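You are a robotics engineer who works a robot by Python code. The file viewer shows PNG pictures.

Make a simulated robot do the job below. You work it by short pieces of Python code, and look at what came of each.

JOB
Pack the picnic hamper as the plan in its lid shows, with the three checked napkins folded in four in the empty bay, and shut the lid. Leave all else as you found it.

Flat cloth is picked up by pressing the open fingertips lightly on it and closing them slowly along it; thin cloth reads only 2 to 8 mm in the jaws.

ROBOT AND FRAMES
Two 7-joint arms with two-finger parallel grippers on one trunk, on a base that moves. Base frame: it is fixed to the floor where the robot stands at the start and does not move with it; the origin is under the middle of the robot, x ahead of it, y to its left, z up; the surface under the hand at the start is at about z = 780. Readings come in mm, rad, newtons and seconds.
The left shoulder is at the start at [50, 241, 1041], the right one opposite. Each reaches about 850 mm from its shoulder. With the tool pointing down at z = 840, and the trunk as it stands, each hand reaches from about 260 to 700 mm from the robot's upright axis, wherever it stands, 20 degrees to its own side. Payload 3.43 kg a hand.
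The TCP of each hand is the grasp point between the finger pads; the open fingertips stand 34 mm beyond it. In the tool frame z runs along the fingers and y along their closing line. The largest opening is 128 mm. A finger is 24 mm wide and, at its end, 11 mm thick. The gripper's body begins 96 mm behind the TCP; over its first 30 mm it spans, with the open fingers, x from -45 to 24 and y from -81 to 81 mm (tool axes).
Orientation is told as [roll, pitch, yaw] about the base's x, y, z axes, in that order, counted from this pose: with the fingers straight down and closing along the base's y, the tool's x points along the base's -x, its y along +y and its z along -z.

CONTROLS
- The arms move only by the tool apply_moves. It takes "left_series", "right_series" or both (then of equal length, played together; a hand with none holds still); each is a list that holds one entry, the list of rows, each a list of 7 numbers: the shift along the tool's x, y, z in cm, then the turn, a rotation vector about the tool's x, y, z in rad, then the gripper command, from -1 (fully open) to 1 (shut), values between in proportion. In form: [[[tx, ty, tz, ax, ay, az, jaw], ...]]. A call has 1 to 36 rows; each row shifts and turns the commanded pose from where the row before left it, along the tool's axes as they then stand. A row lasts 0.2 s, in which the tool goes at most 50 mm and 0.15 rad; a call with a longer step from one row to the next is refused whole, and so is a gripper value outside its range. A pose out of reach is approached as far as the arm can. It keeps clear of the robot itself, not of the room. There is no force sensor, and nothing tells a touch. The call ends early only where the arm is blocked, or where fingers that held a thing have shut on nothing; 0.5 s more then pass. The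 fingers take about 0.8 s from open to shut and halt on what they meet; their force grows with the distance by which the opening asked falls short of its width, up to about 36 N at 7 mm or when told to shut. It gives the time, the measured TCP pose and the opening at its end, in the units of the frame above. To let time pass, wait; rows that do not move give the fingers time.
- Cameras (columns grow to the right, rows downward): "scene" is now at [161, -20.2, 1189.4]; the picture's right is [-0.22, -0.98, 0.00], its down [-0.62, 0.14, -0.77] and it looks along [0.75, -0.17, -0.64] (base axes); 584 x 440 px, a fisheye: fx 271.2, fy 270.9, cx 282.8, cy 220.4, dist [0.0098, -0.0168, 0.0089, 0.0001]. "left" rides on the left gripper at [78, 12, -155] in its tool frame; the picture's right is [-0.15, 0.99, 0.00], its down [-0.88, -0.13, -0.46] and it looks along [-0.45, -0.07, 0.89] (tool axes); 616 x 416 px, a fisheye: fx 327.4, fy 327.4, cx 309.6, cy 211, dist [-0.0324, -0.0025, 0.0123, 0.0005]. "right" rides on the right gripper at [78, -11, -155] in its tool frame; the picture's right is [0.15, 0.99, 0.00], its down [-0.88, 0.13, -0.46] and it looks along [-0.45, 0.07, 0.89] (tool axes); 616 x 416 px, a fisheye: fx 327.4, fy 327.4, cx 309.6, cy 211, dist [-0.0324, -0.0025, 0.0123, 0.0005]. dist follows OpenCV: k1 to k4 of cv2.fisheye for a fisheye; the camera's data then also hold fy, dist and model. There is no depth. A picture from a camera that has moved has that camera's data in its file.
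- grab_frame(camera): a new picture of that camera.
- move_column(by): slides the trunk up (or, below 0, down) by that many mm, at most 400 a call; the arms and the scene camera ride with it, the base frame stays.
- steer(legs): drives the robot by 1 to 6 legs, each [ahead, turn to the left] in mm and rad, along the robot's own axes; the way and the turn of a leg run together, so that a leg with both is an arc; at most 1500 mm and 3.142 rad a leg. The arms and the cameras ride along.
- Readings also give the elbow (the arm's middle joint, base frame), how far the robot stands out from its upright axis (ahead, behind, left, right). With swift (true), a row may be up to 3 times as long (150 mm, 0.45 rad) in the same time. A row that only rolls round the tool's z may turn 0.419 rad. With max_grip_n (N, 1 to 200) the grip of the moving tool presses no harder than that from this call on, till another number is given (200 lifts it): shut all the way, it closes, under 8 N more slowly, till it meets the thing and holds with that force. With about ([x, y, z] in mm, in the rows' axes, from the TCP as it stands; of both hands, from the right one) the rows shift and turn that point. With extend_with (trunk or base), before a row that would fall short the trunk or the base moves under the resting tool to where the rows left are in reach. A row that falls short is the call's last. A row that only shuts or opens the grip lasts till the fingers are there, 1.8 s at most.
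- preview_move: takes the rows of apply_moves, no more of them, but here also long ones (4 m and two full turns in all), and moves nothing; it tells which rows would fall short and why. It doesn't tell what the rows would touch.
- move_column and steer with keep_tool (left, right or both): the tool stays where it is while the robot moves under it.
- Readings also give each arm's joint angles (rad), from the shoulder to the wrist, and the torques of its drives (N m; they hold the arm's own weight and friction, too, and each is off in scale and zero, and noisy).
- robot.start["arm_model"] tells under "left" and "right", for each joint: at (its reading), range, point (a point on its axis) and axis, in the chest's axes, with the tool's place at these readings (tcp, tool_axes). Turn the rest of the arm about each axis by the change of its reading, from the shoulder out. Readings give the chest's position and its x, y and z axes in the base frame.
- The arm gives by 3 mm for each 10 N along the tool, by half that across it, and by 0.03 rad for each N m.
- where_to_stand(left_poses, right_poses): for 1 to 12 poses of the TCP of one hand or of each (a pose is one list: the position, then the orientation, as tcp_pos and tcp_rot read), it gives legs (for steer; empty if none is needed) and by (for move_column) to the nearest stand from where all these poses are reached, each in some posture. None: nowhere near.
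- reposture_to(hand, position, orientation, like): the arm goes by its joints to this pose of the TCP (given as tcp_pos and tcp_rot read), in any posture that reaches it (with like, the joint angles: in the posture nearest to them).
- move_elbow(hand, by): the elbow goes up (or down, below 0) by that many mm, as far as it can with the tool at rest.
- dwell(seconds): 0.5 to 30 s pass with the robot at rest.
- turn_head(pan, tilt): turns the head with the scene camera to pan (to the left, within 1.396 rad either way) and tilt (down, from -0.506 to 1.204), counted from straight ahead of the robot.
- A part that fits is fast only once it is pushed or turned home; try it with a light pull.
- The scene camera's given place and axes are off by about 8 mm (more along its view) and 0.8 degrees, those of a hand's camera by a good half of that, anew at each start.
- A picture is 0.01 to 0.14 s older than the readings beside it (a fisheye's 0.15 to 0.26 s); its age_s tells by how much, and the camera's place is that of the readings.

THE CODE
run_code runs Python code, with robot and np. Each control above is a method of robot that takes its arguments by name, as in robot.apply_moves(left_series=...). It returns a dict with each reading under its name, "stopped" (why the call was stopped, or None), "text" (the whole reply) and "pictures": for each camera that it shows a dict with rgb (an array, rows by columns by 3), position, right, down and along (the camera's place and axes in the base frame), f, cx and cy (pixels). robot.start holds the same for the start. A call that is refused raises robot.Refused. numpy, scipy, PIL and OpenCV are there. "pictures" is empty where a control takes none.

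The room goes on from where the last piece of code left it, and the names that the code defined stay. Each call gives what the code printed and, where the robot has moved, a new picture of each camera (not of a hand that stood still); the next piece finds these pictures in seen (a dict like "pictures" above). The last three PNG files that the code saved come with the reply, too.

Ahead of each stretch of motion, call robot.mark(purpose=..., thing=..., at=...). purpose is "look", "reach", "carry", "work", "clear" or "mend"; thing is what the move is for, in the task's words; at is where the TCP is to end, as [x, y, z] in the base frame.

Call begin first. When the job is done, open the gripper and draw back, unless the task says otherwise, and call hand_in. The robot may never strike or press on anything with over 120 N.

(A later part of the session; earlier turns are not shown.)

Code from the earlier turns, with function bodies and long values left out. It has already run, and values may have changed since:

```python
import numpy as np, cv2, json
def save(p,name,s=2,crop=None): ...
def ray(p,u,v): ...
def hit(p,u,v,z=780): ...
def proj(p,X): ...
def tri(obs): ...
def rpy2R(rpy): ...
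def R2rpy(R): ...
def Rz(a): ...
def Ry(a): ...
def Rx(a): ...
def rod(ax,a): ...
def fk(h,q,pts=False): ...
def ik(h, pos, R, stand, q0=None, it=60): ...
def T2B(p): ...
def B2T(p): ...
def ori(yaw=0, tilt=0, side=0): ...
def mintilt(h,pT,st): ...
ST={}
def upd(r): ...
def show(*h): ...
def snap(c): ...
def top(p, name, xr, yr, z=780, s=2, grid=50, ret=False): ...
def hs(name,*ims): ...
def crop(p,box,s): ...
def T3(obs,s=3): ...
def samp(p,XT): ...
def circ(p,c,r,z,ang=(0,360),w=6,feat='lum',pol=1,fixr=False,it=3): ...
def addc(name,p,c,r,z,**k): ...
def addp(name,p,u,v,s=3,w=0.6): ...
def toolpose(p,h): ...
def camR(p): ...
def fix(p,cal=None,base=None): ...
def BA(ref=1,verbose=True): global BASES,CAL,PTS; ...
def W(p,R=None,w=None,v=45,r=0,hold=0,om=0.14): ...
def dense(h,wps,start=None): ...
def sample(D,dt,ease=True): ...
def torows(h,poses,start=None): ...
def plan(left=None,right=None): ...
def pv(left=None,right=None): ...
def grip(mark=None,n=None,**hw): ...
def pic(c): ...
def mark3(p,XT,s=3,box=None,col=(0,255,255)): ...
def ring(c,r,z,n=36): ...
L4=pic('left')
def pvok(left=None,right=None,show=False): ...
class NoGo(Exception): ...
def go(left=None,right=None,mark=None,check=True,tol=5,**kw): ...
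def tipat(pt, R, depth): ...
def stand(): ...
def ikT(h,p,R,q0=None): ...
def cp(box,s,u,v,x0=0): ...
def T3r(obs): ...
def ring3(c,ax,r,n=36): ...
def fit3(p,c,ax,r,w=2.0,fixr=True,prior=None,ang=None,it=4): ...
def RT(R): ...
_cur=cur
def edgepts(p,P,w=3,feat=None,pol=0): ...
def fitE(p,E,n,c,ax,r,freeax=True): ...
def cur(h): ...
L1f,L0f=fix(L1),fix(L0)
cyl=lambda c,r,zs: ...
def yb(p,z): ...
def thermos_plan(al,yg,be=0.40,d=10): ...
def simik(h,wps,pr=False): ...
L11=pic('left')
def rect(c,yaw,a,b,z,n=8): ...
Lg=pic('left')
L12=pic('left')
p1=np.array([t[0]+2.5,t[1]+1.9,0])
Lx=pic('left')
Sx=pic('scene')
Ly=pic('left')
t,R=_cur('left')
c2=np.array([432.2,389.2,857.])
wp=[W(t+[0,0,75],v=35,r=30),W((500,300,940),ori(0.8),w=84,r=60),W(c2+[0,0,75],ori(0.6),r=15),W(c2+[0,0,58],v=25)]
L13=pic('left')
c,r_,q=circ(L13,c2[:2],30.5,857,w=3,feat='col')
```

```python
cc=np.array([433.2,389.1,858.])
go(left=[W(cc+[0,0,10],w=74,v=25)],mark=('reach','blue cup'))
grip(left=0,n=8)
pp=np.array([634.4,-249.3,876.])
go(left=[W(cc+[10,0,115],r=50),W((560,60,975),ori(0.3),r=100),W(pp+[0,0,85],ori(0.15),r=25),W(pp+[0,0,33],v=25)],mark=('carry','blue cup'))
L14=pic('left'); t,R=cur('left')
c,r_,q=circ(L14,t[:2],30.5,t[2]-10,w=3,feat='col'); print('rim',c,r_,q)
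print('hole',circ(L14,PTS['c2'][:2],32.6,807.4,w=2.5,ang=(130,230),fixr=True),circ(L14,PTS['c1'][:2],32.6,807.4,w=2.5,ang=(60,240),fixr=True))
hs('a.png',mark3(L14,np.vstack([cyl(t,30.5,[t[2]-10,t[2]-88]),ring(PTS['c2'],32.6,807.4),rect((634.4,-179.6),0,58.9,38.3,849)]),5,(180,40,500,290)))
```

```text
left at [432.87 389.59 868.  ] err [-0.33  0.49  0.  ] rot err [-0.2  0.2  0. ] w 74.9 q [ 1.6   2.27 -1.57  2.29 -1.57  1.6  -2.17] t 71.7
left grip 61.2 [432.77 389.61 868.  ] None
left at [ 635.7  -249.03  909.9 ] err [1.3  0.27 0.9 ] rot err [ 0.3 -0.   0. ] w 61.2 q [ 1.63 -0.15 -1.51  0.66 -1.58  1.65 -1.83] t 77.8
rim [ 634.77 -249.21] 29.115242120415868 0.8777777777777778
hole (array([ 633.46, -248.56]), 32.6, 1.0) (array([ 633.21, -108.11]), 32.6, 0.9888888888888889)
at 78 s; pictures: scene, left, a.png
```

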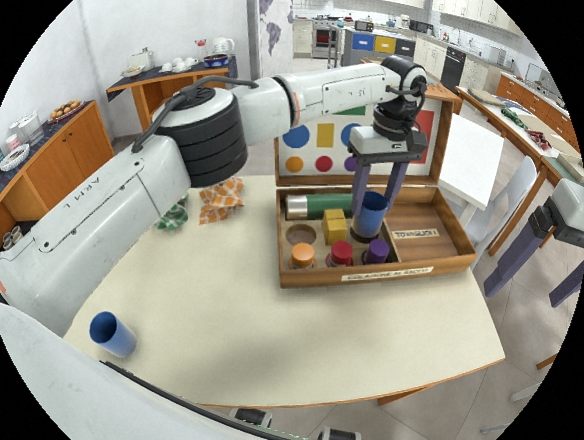

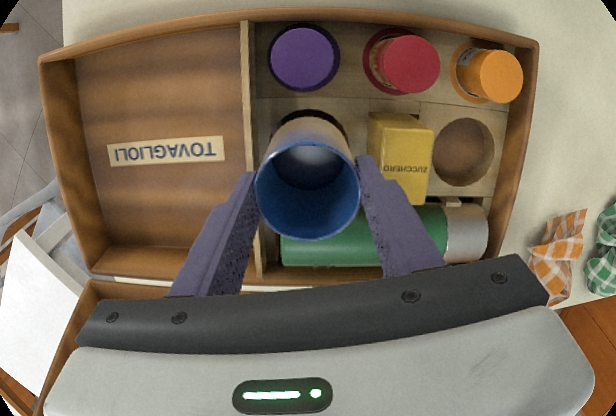

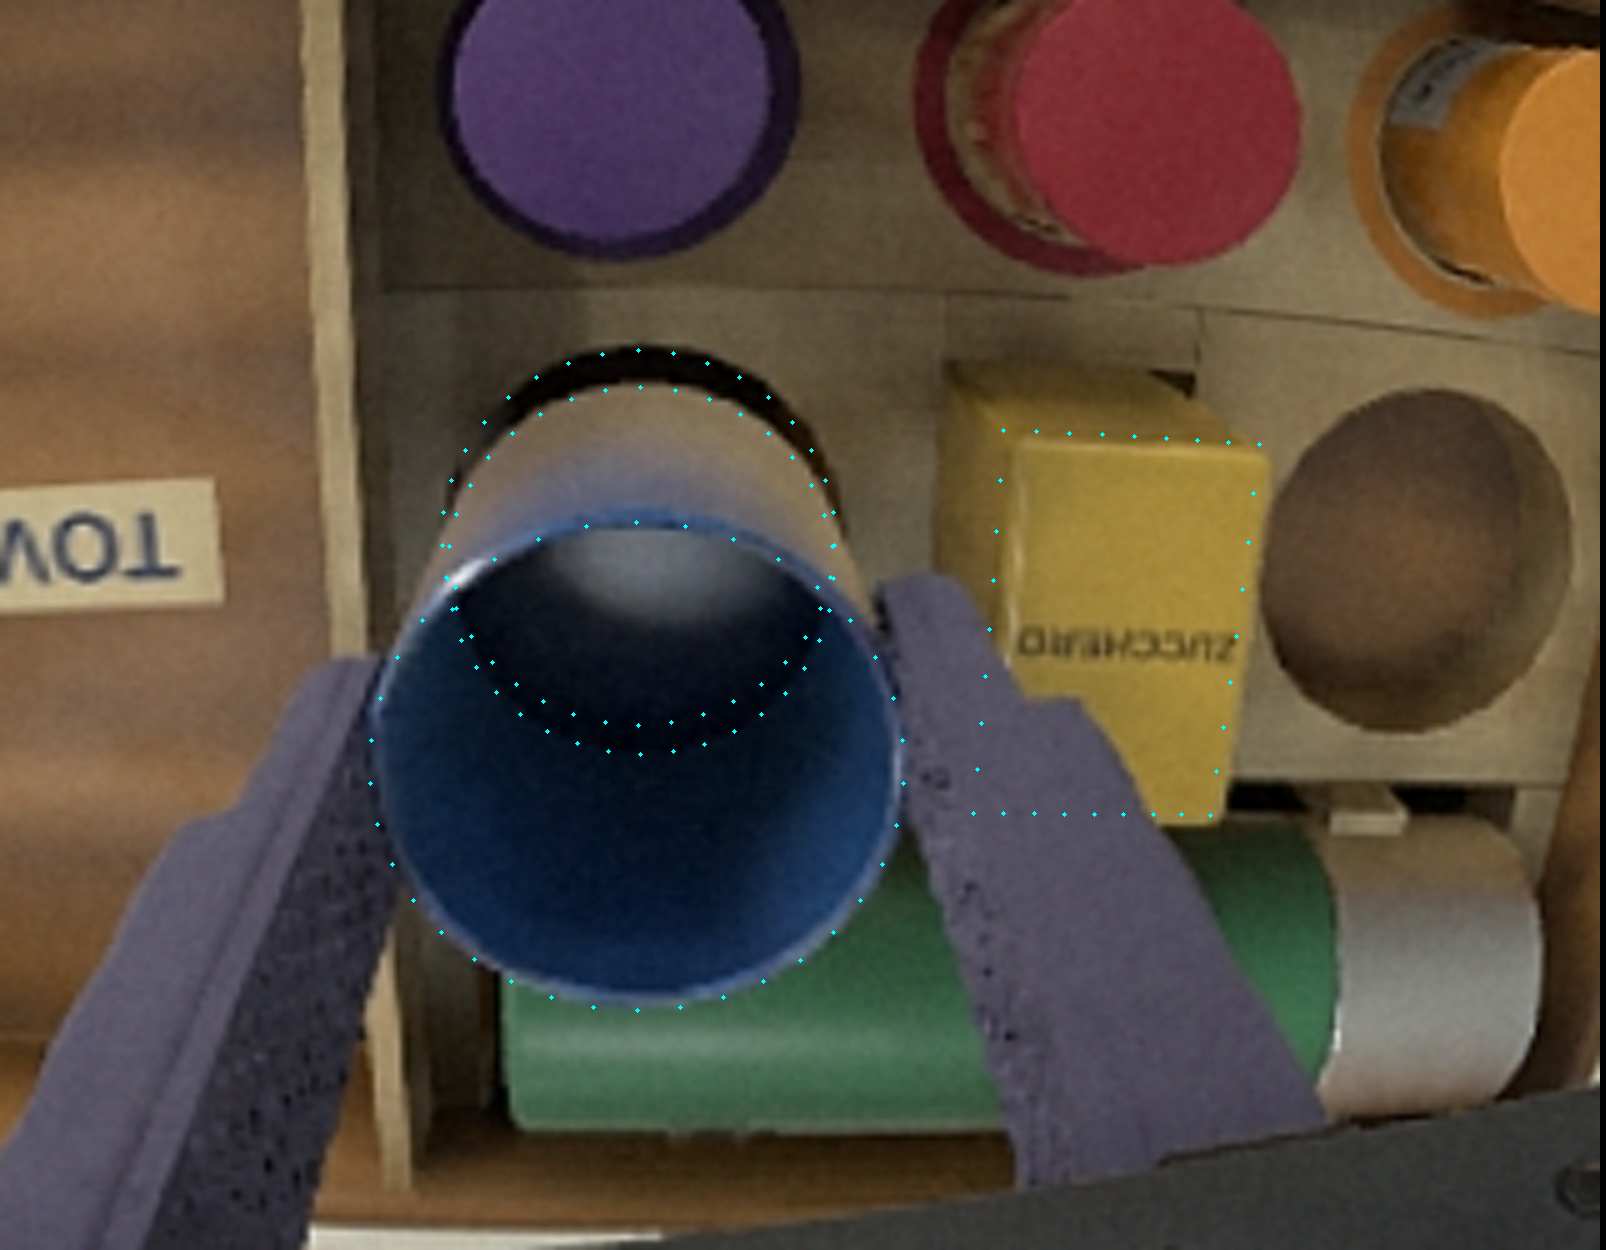

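```python
t,R=cur('left'); p1=np.array([t[0]-1.4,t[1]+0.6,0])
go(left=[W(p1+[0,0,902],v=6,hold=2),W(p1+[0,0,888],v=7),W(p1+[0,0,877.5],v=8)],mark=('carry','blue cup'),tol=4)
print(L14['st']['left_joint torques'],ST['left_joint torques'])
Lz=pic('left'); Sz=pic('scene')
def ctrs(ps,c,z,r):
    ob=[]
    for p in ps:
        cc_,_,q=circ(p,c,r,z,w=3,feat='col'); ob.append((p,*proj(p,T2B([*cc_,z]))))
    return T3r(ob)
print('red top',ctrs([Ly,L14,Lz],(560,-179),848,20.6),'purple',ctrs([Ly,L14,Lz],(560,-253),848,20.6))
hs('a.png',*[top(p,None,(595,675),(-215,-145),z=852,s=8,grid=10) for p in (Ly,L14,Lz)])
hs('b.png',*[top(p,None,(510,590),(335,405),z=841,s=8,grid=10) for p in (L11,Lg,L4)])
```

```text
left at [ 634.67 -248.53  877.3 ] err [ 0.38 -0.1  -0.2 ] rot err [-0.1 -0.  -0. ] w 61.2 q [ 1.58 -0.13 -1.53  0.7  -1.6   1.6  -1.82] t 79.5
[16.74, 1.05, 3.87, -0.19, 0.15, 0.01, 0.05] [16.51, 0.39, 3.74, -0.31, 0.12, 0.07, -0.01]
red top (array([ 559.59, -179.92,  852.63]), [0.2, 0.3, 0.5]) purple (array([ 558.83, -252.56,  853.23]), [0.3, 0.1, 0.2])
at 80 s; pictures: scene, left, a.png, b.png
```

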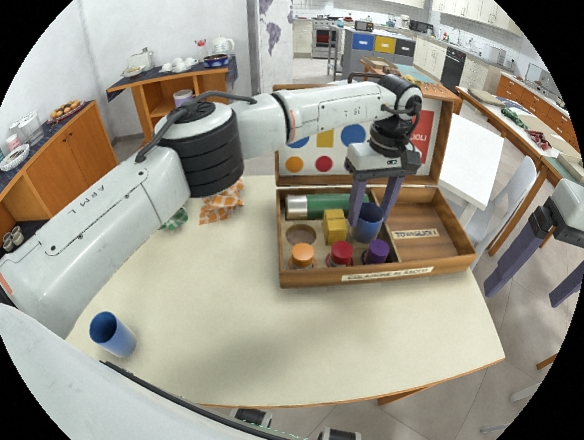

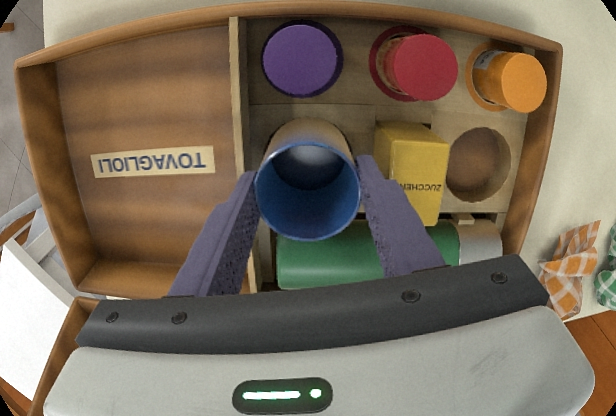

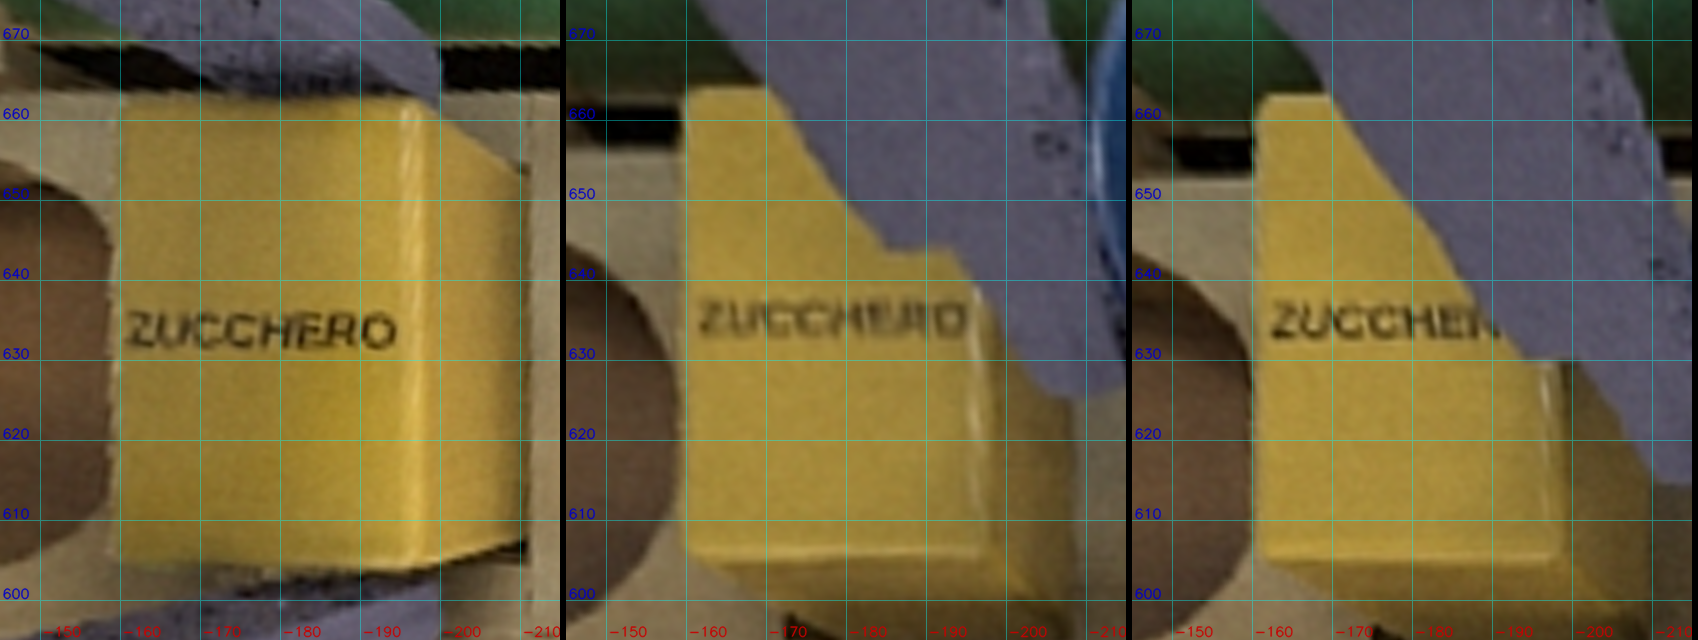

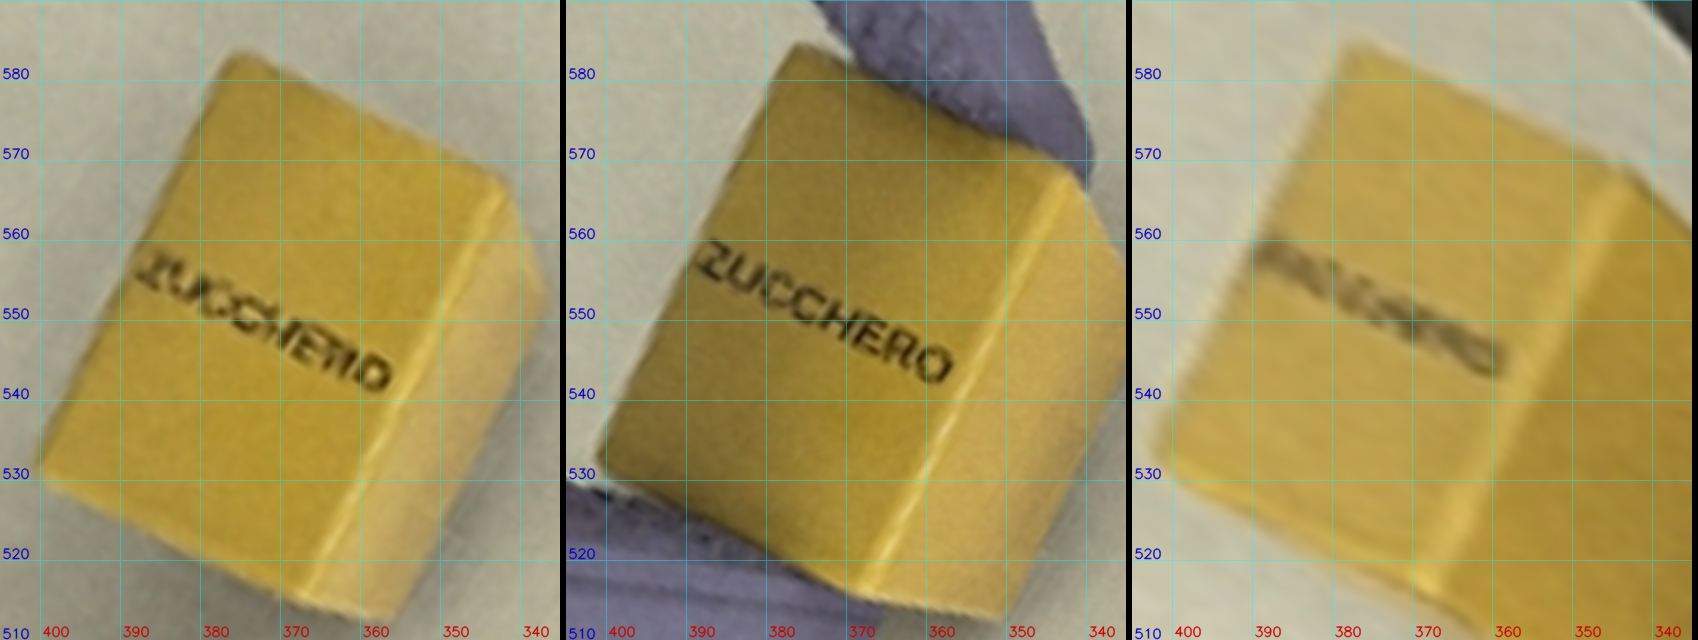

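```python
grip(left=68,mark=('clear','blue cup'))
t,R=cur('left')
c1=np.array([397.2,247.1,858.]); Rg=ori(0.45,-0.30); pg=tipat(c1-[0,0,10],Rg,20)
wp=[W(t+[0,0,70],v=35,r=30),W((480,130,945),ori(0.35,-0.25),w=84,r=60),W(pg+[8,0,65],Rg,r=15),W(pg+[4,0,48],v=25)]
print(simik('left',wp+[W(pg)]))
go(left=wp,mark=('reach','second blue cup'))
L15=pic('left'); c,r_,q=circ(L15,c1[:2],30.5,858,w=3,feat='col'); print(c,r_,q)
hs('b.png',mark3(L15,cyl(c1,30.5,[858,780]),3))
```

```text
left grip 68.2 [ 634.67 -248.53  877.3 ] None
(np.float64(0.2), array([1.29, 0.26, 1.05, 0.09, 1.28, 0.24, 1.14]))
left at [404.67 250.31 914.  ] err [-1.85  0.64 -1.11] rot err [-0.1 -0.2 -0.1] w 83.5 q [ 1.48  1.92 -1.33  2.41 -1.15  1.72 -1.82] t 83.7
[394.99 247.21] 30.629940104967098 0.7555555555555555
at 84 s; pictures: scene, left, b.png
```

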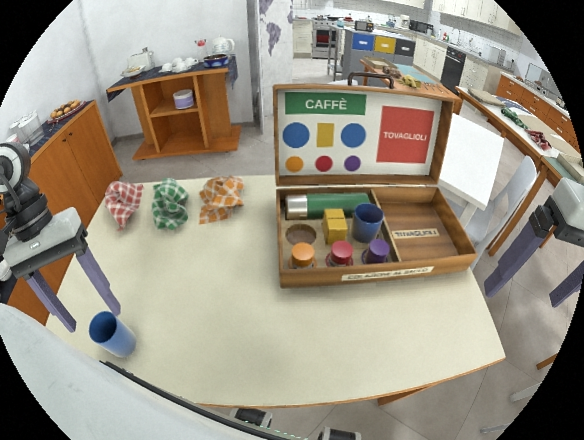

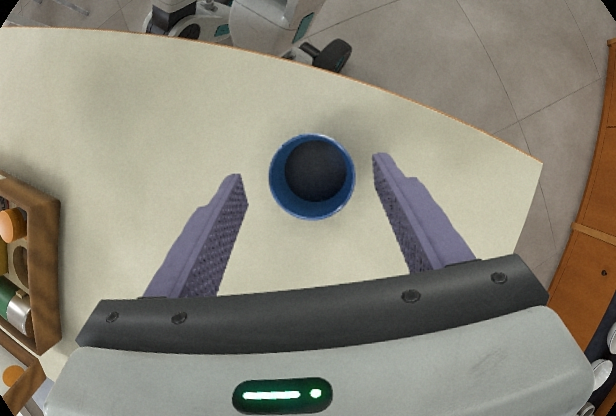

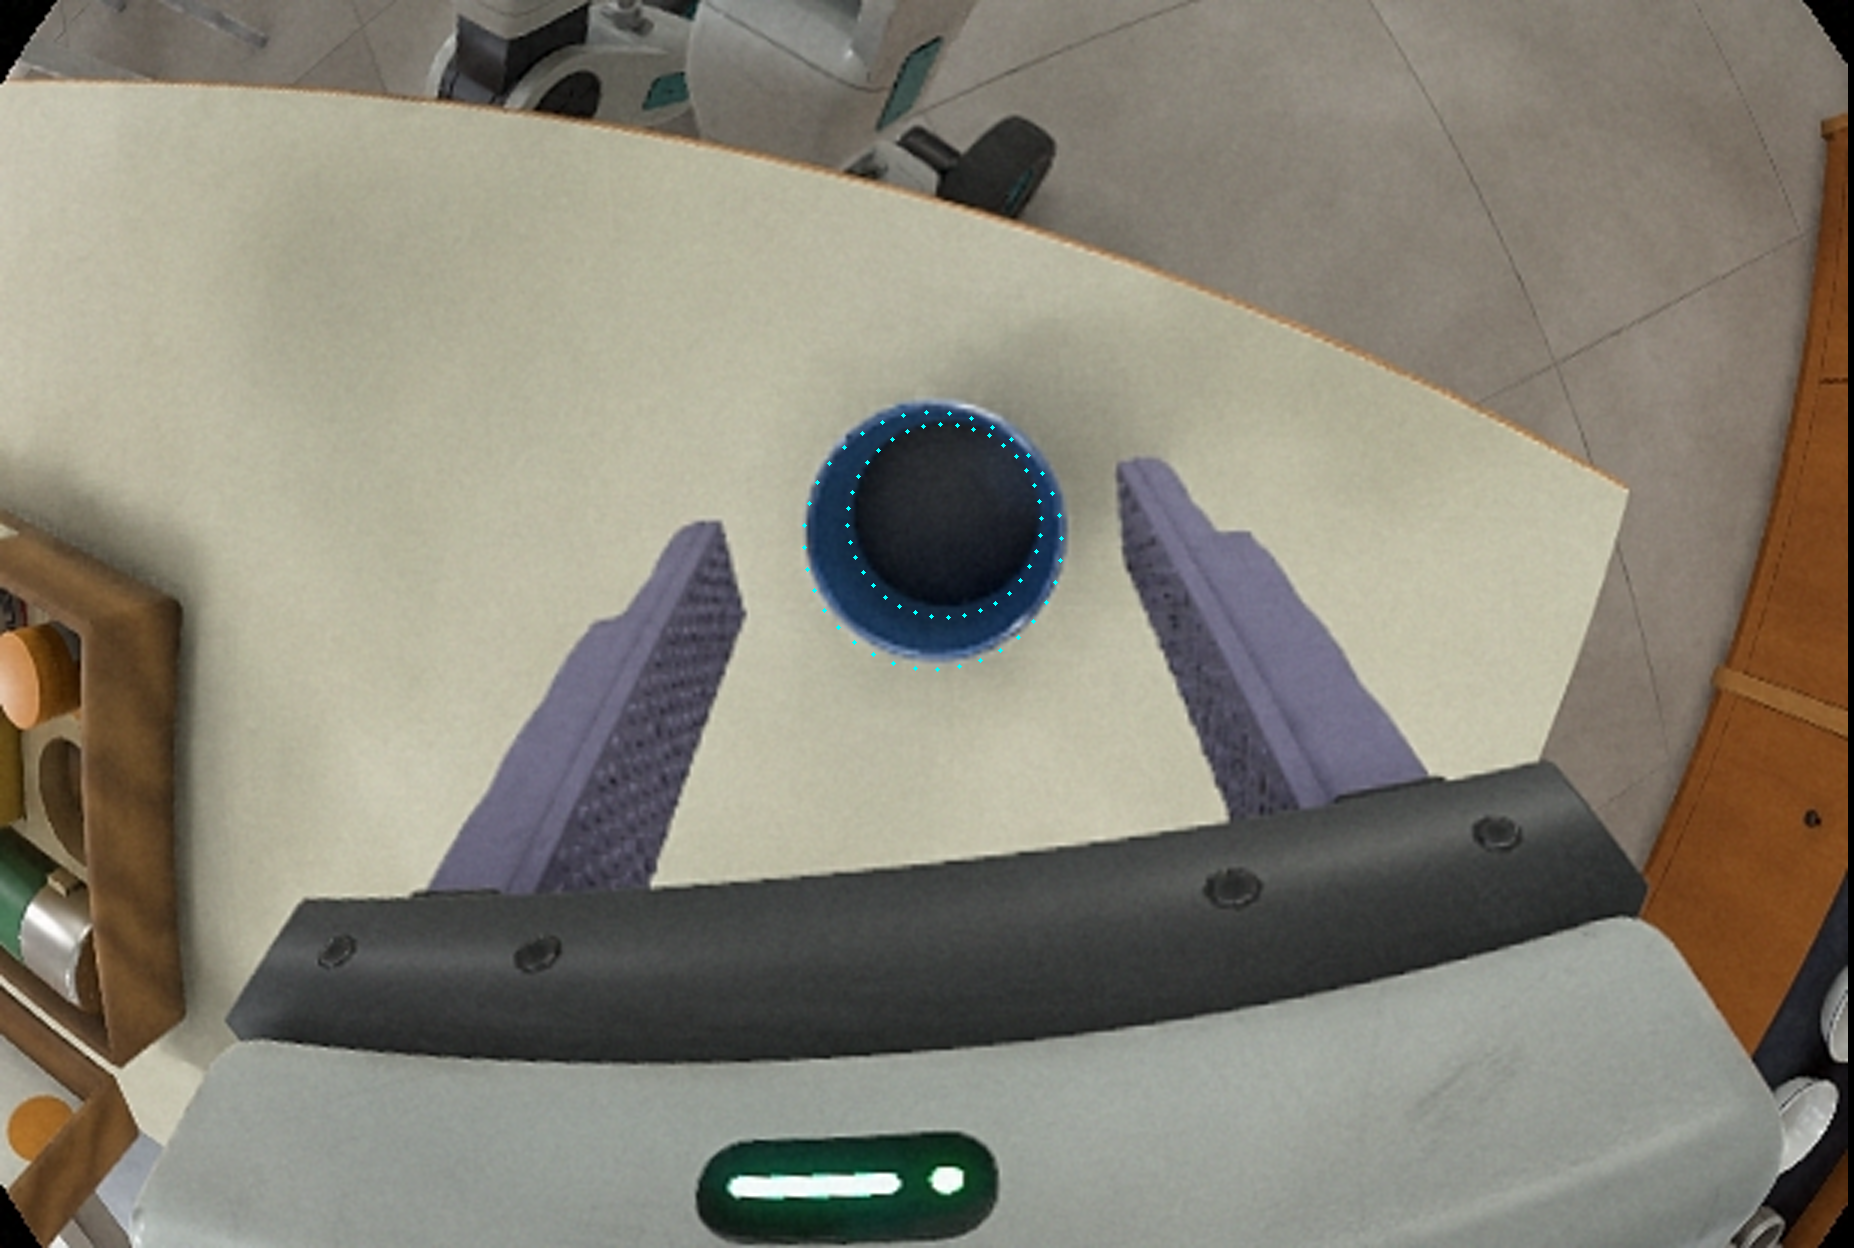

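```python
c1=np.array([395.2,247.2,858.]); pg=tipat(c1-[0,0,9],Rg,20)
go(left=[W(pg,w=74,v=25)],mark=('reach','second blue cup'))
grip(left=0,n=8)
t,R=cur('left'); Lg=pic('left'); c,r_,q=circ(Lg,c1[:2],30.5,858,w=2,feat='col'); print(c,r_,q)
off=Rz(-0.25)@(t-np.array([*c,858])); Rp=ori(0.2,-0.30); pp=np.array([634.2,-108.8,866])+off
go(left=[W(pg+[12,0,105],r=50),W(pp+[0,0,85],Rp,r=25),W(pp+[0,0,33],v=25)],mark=('carry','second blue cup'))
L16=pic('left'); t,R=cur('left'); cc=t-off
print('rim',cc,circ(L16,cc[:2],30.5,cc[2],w=2,feat='col'))
print('hole',circ(L16,PTS['c1'][:2],32.6,807.4,w=2.5,ang=(140,220),fixr=True),'orange',circ(L16,(560.4,-105.4),20.6,848,w=3,feat='col'),'cup',circ(L16,(634,-249),30.5,866,w=3,feat='col'))
hs('a.png',mark3(L16,np.vstack([cyl(cc,30.5,[cc[2],cc[2]-78]),ring(PTS['c1'],32.6,807.4),rect((634.4,-179.6),0,62,43,807.4),ring((560.4,-105.4),21.6,807.4)]),5,(150,40,470,290)))
```

```text
left at [401.26 249.53 867.2 ] err [ 0.74 -0.24 -0.91] rot err [-0.1  0.5 -0.1] w 74.5 q [ 1.43  1.93 -1.5   2.42 -1.29  1.58 -1.86] t 84.6
left grip 62.0 [401.17 249.55 868.  ] None
[395.48 247.33] 30.886636657250104 0.7111111111111111
left at [ 639.87 -109.23  908.6 ] err [-0.4  -1.18 -0.4 ] rot err [-0.   0.  -0.3] w 62.0 q [ 1.57  0.32 -1.45  1.04 -1.34  1.76 -1.85] t 89.2
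rim [ 633.8  -109.98  898.6 ] (array([ 632.54, -110.69]), np.float64(30.14144874636003), 0.6666666666666666)
hole (array([ 635.67, -108.82]), 32.6, 0.6444444444444445) orange (array([ 558.59, -104.11]), np.float64(20.522526978164713), 0.9666666666666667) cup (array([ 634.26, -246.45]), np.float64(29.09493549437049), 0.7222222222222222)
at 89 s; pictures: scene, left, a.png
```

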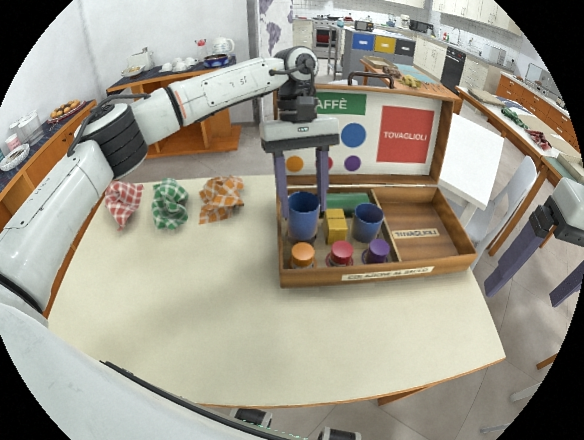

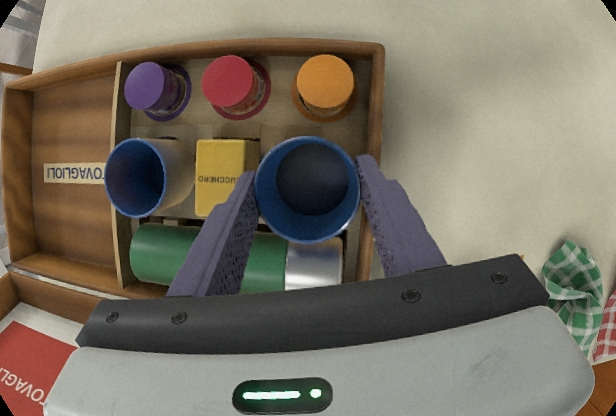

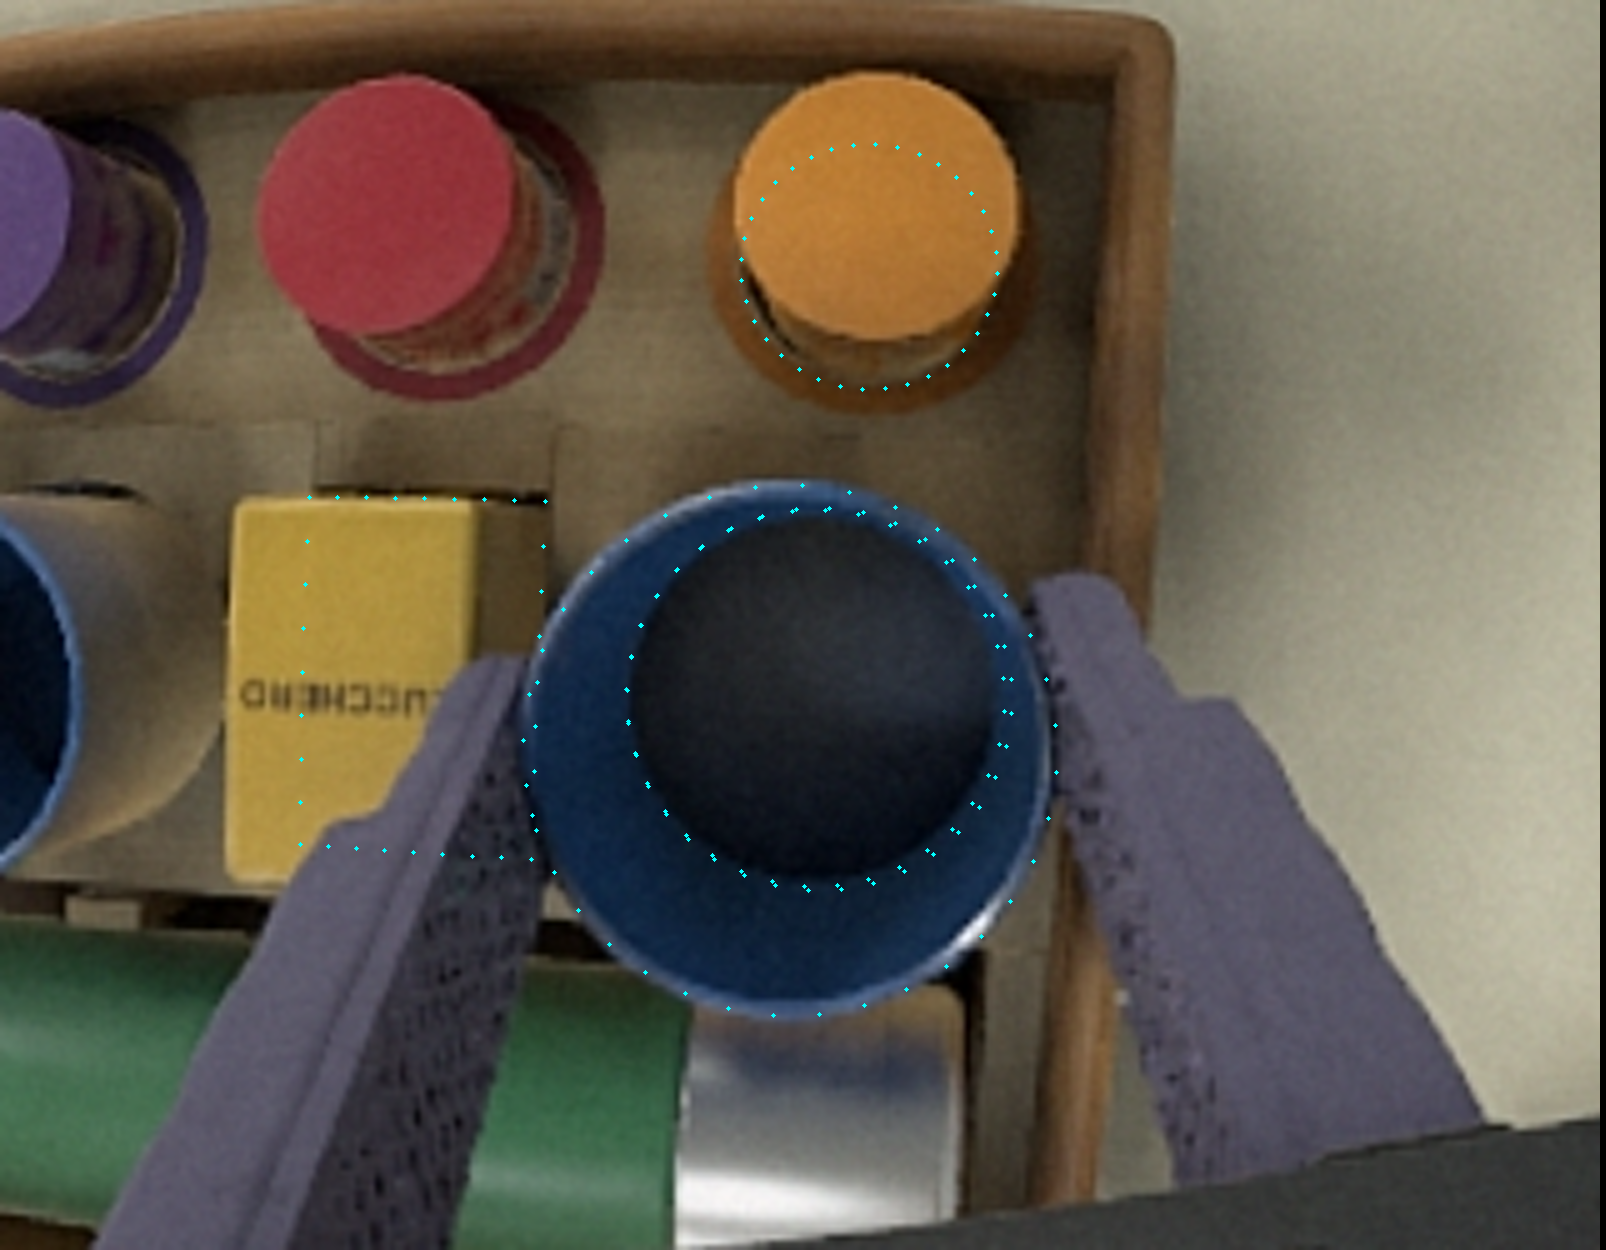

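```python
t,R=cur('left'); p1=np.array([t[0],t[1]+1.7,0])
go(left=[W(p1+[0,0,901],v=6,hold=2),W(p1+[0,0,887],v=7),W(p1+[0,0,877.5],v=8)],mark=('carry','second blue cup'),tol=4)
print(L16['st']['left_joint torques'],ST['left_joint torques'])
grip(left=69,mark=('clear','second blue cup'))
Lz=pic('left'); Sz=pic('scene')
hs('a.png',crop(Sz,(90,160,260,240),10))
hs('b.png',crop(L1f,(455,75,616,235),8))
hs('c.png',crop(L11,(0,10,200,310),4),crop(L13,(0,225,140,330),7))
```

```text
left at [ 639.75 -107.18  877.8 ] err [-0.12  0.36  0.3 ] rot err [-0.  0.  0.] w 62.0 q [ 1.52  0.34 -1.47  1.06 -1.36  1.71 -1.86] t 90.9
[16.55, 0.61, 5.48, 0.01, 0.44, 0.11, 0.05] [16.51, 0.69, 5.28, 0.21, 0.44, 0.13, 0.0]
left grip 69.0 [ 639.77 -107.08  877.8 ] None
at 92 s; pictures: scene, left, a.png, b.png, c.png
```

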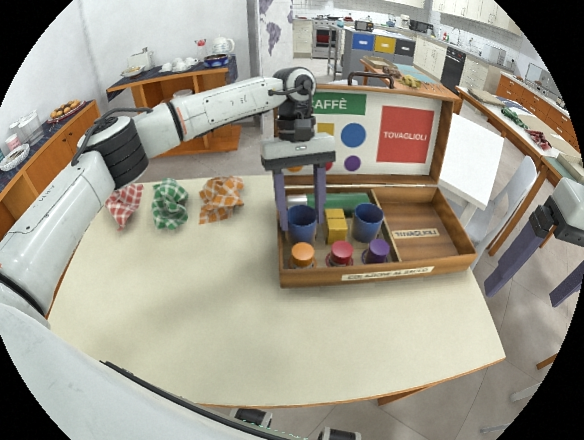

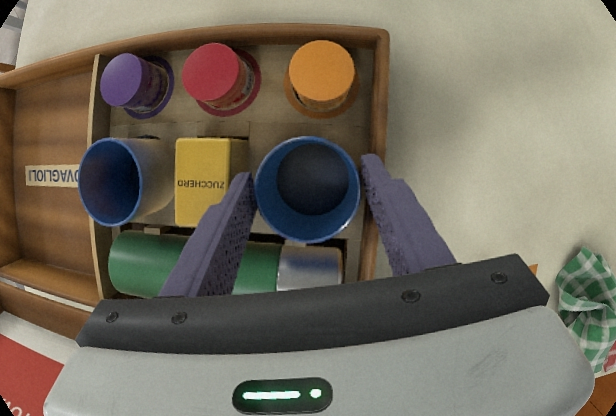

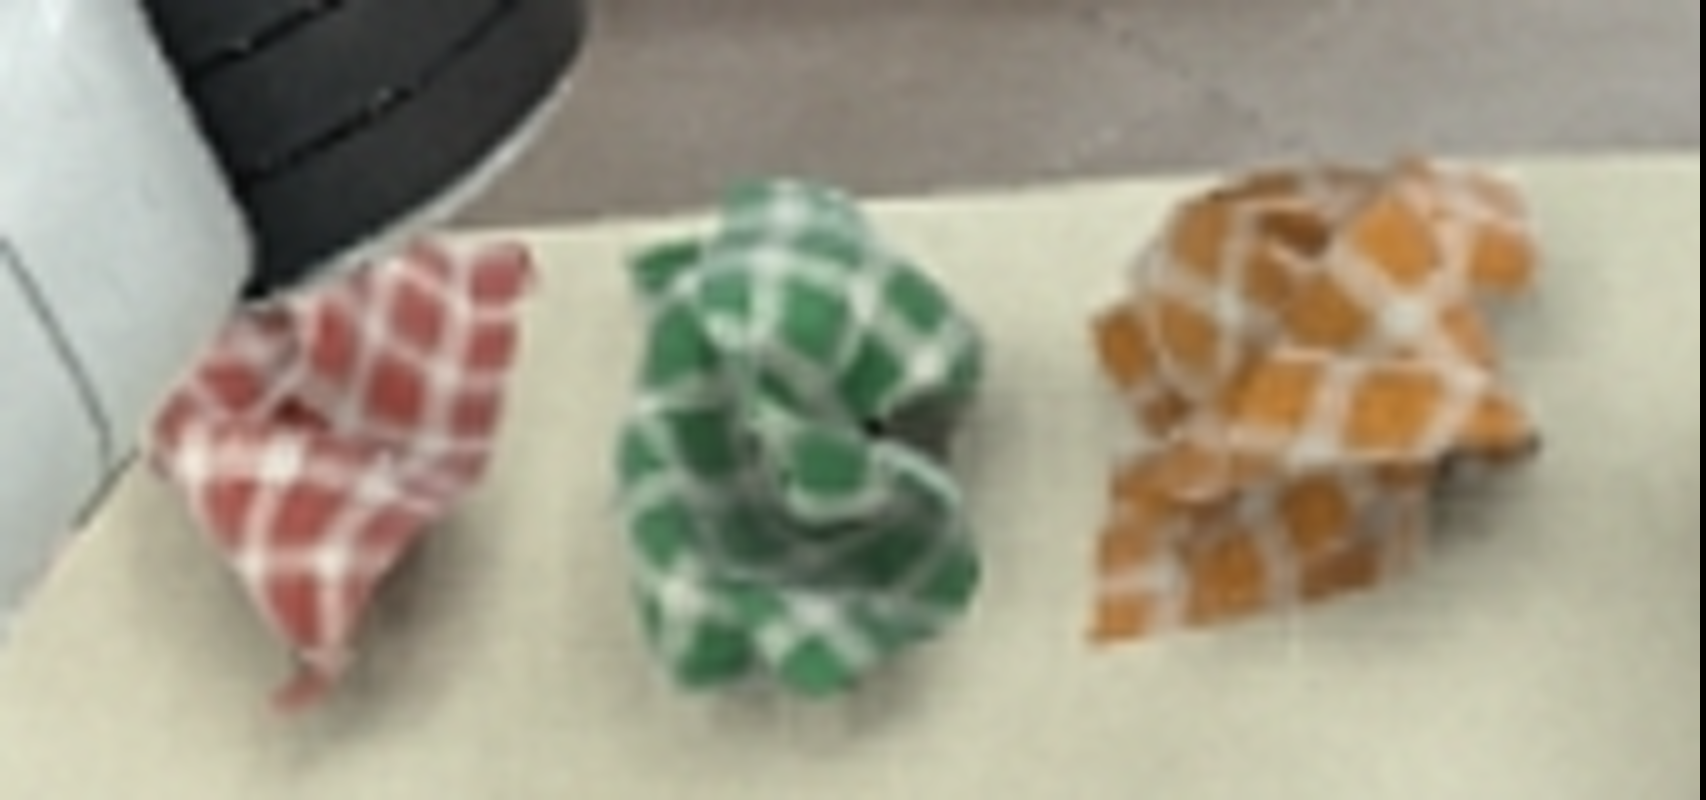

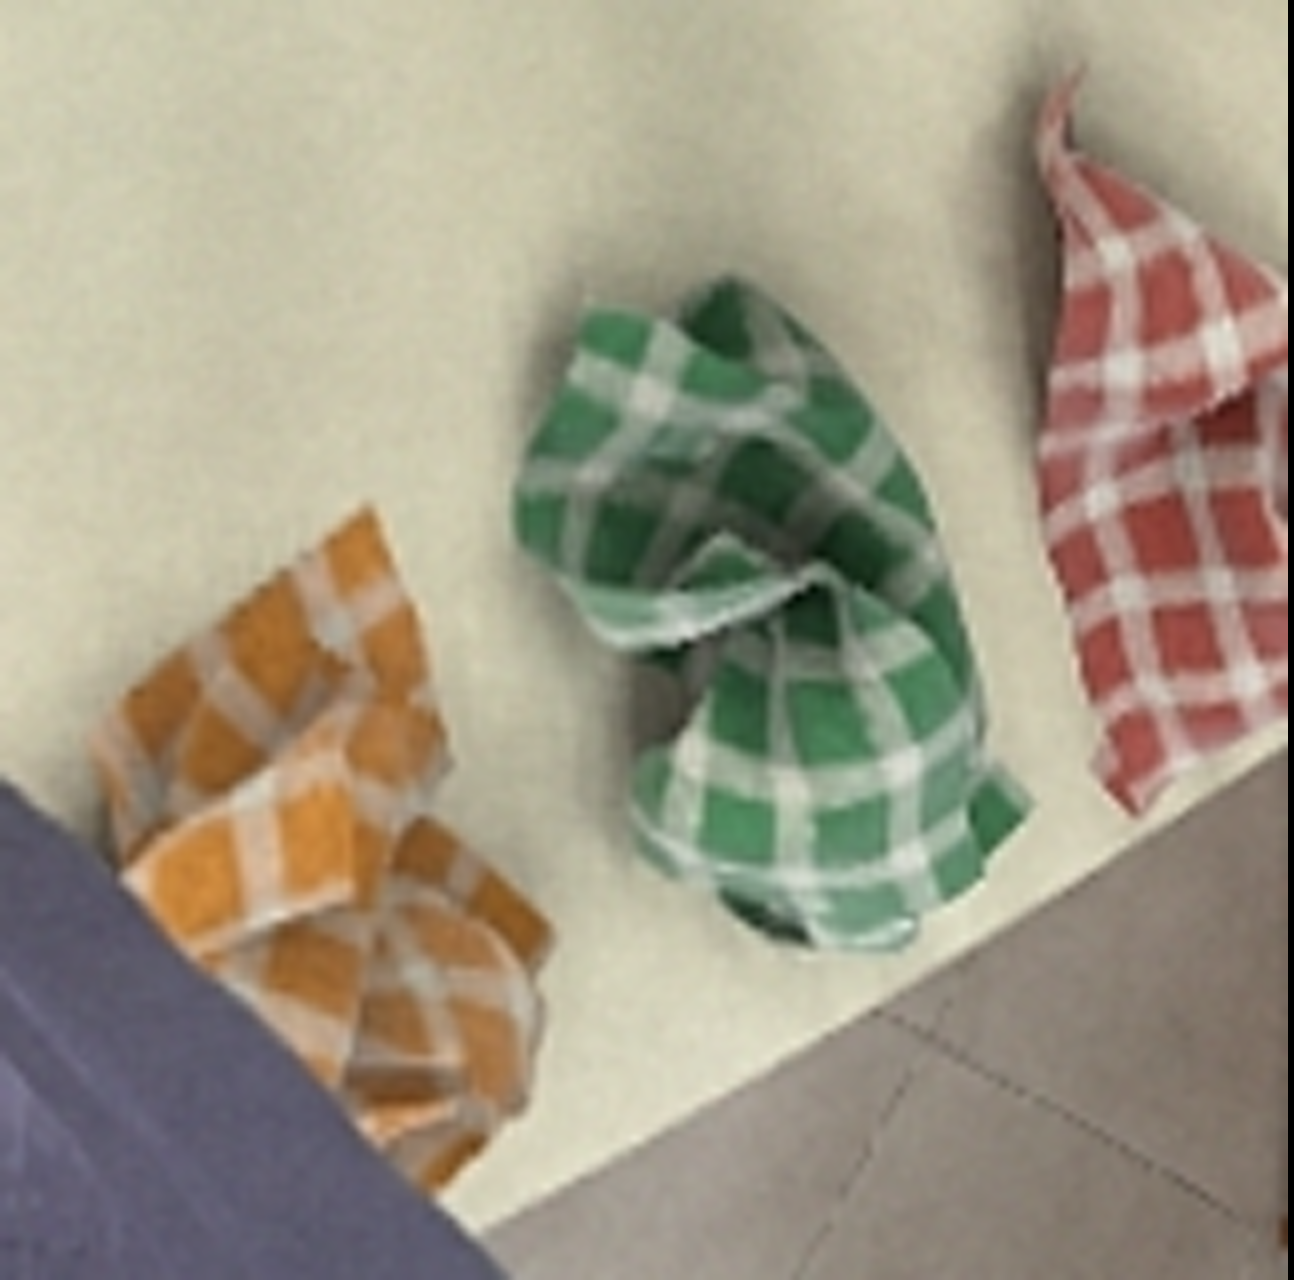

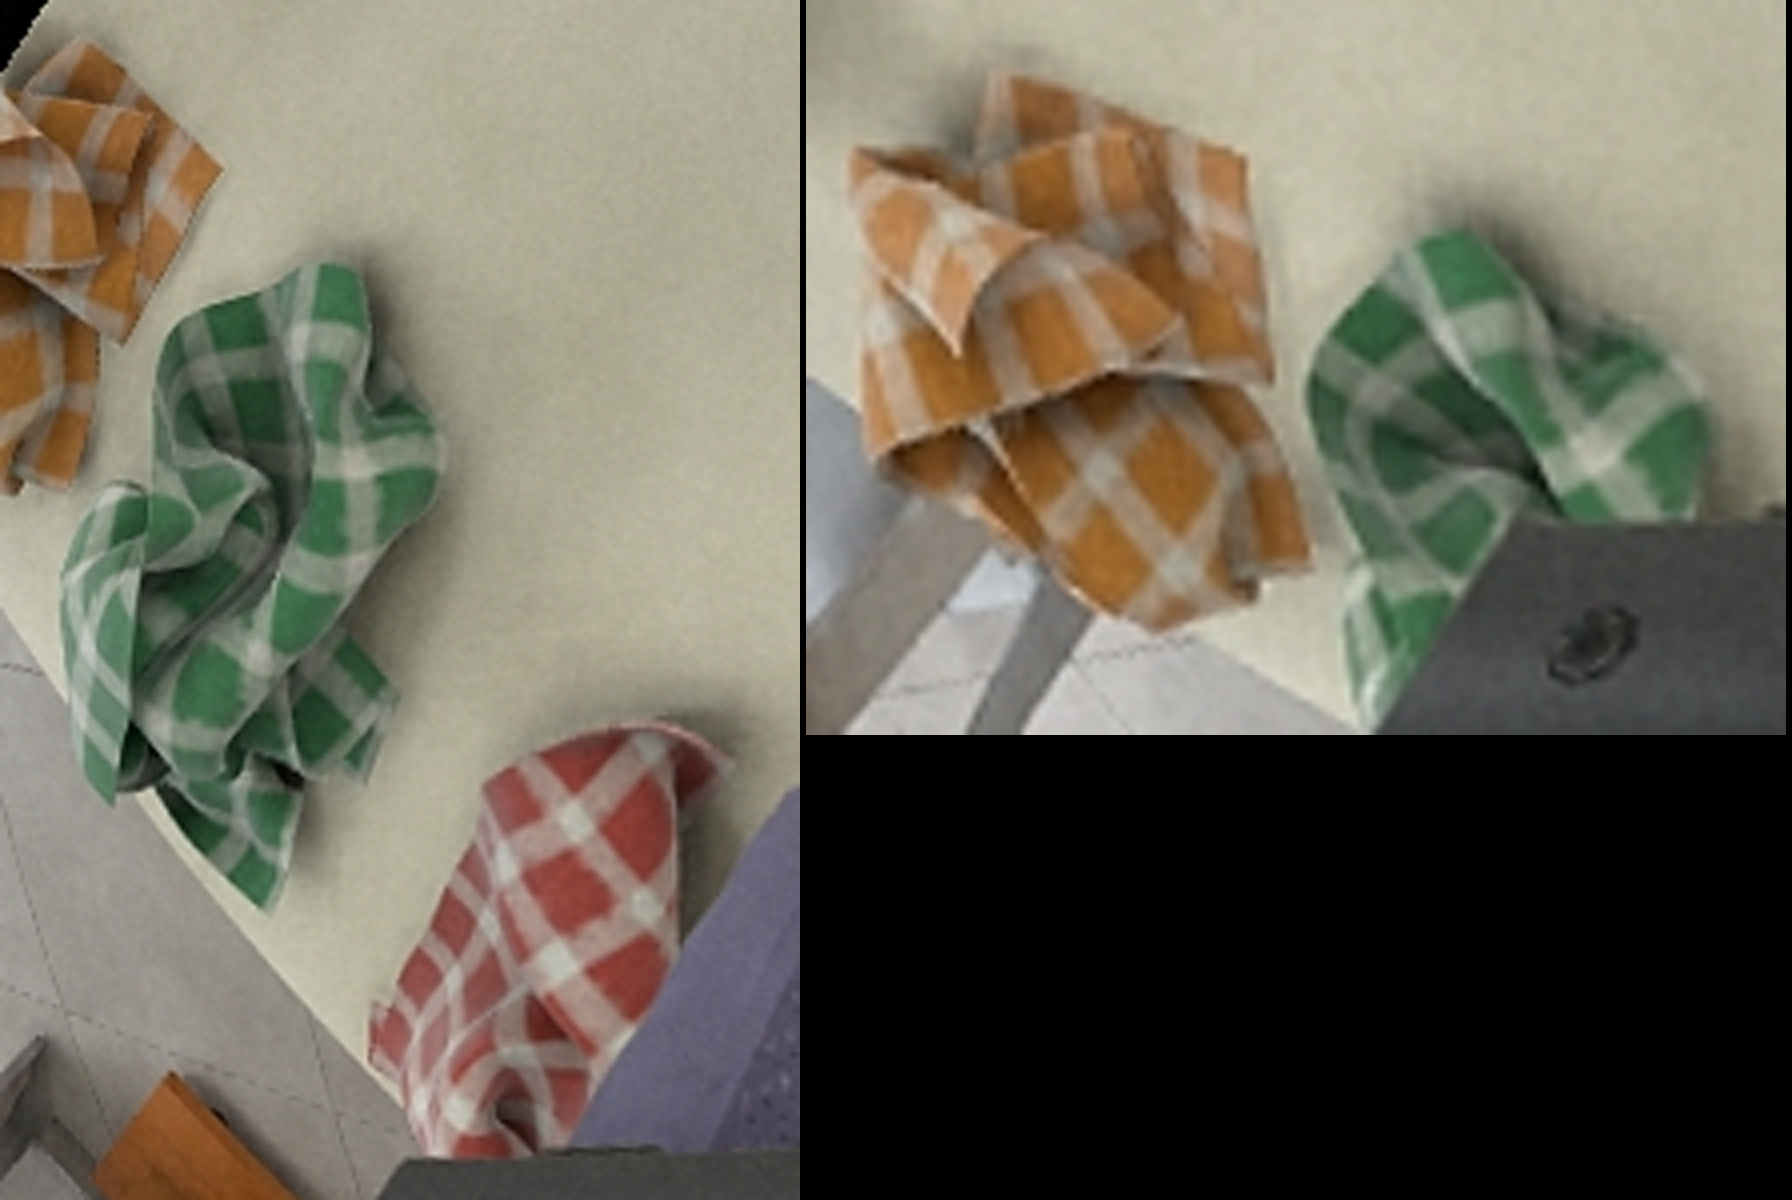

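```python
t,R=cur('left')
wp=[W(t+[8,0,60],v=35,r=30),W((680,40,945),ori(0.9,-0.1),w=50,r=50),W((712,117,900),ori(1.65),w=40)]
go(left=wp,mark=('reach','corner of the orange napkin'))
N1=pic('left'); Sn=pic('scene')
save(N1,'a.png',3)
hs('b.png',top(N1,None,(660,880),(0,200),z=782,s=4,grid=20),top(Sz,None,(660,880),(0,200),z=782,s=4,grid=20))
```

```text
left at [711.22 117.51 899.9 ] err [-0.78  0.51 -0.1 ] rot err [-0.2  0.1  0.1] w 39.0 q [ 1.63  0.92 -1.54  1.45 -1.54  1.65 -0.62] t 94.9
at 95 s; pictures: scene, left, a.png, b.png
```

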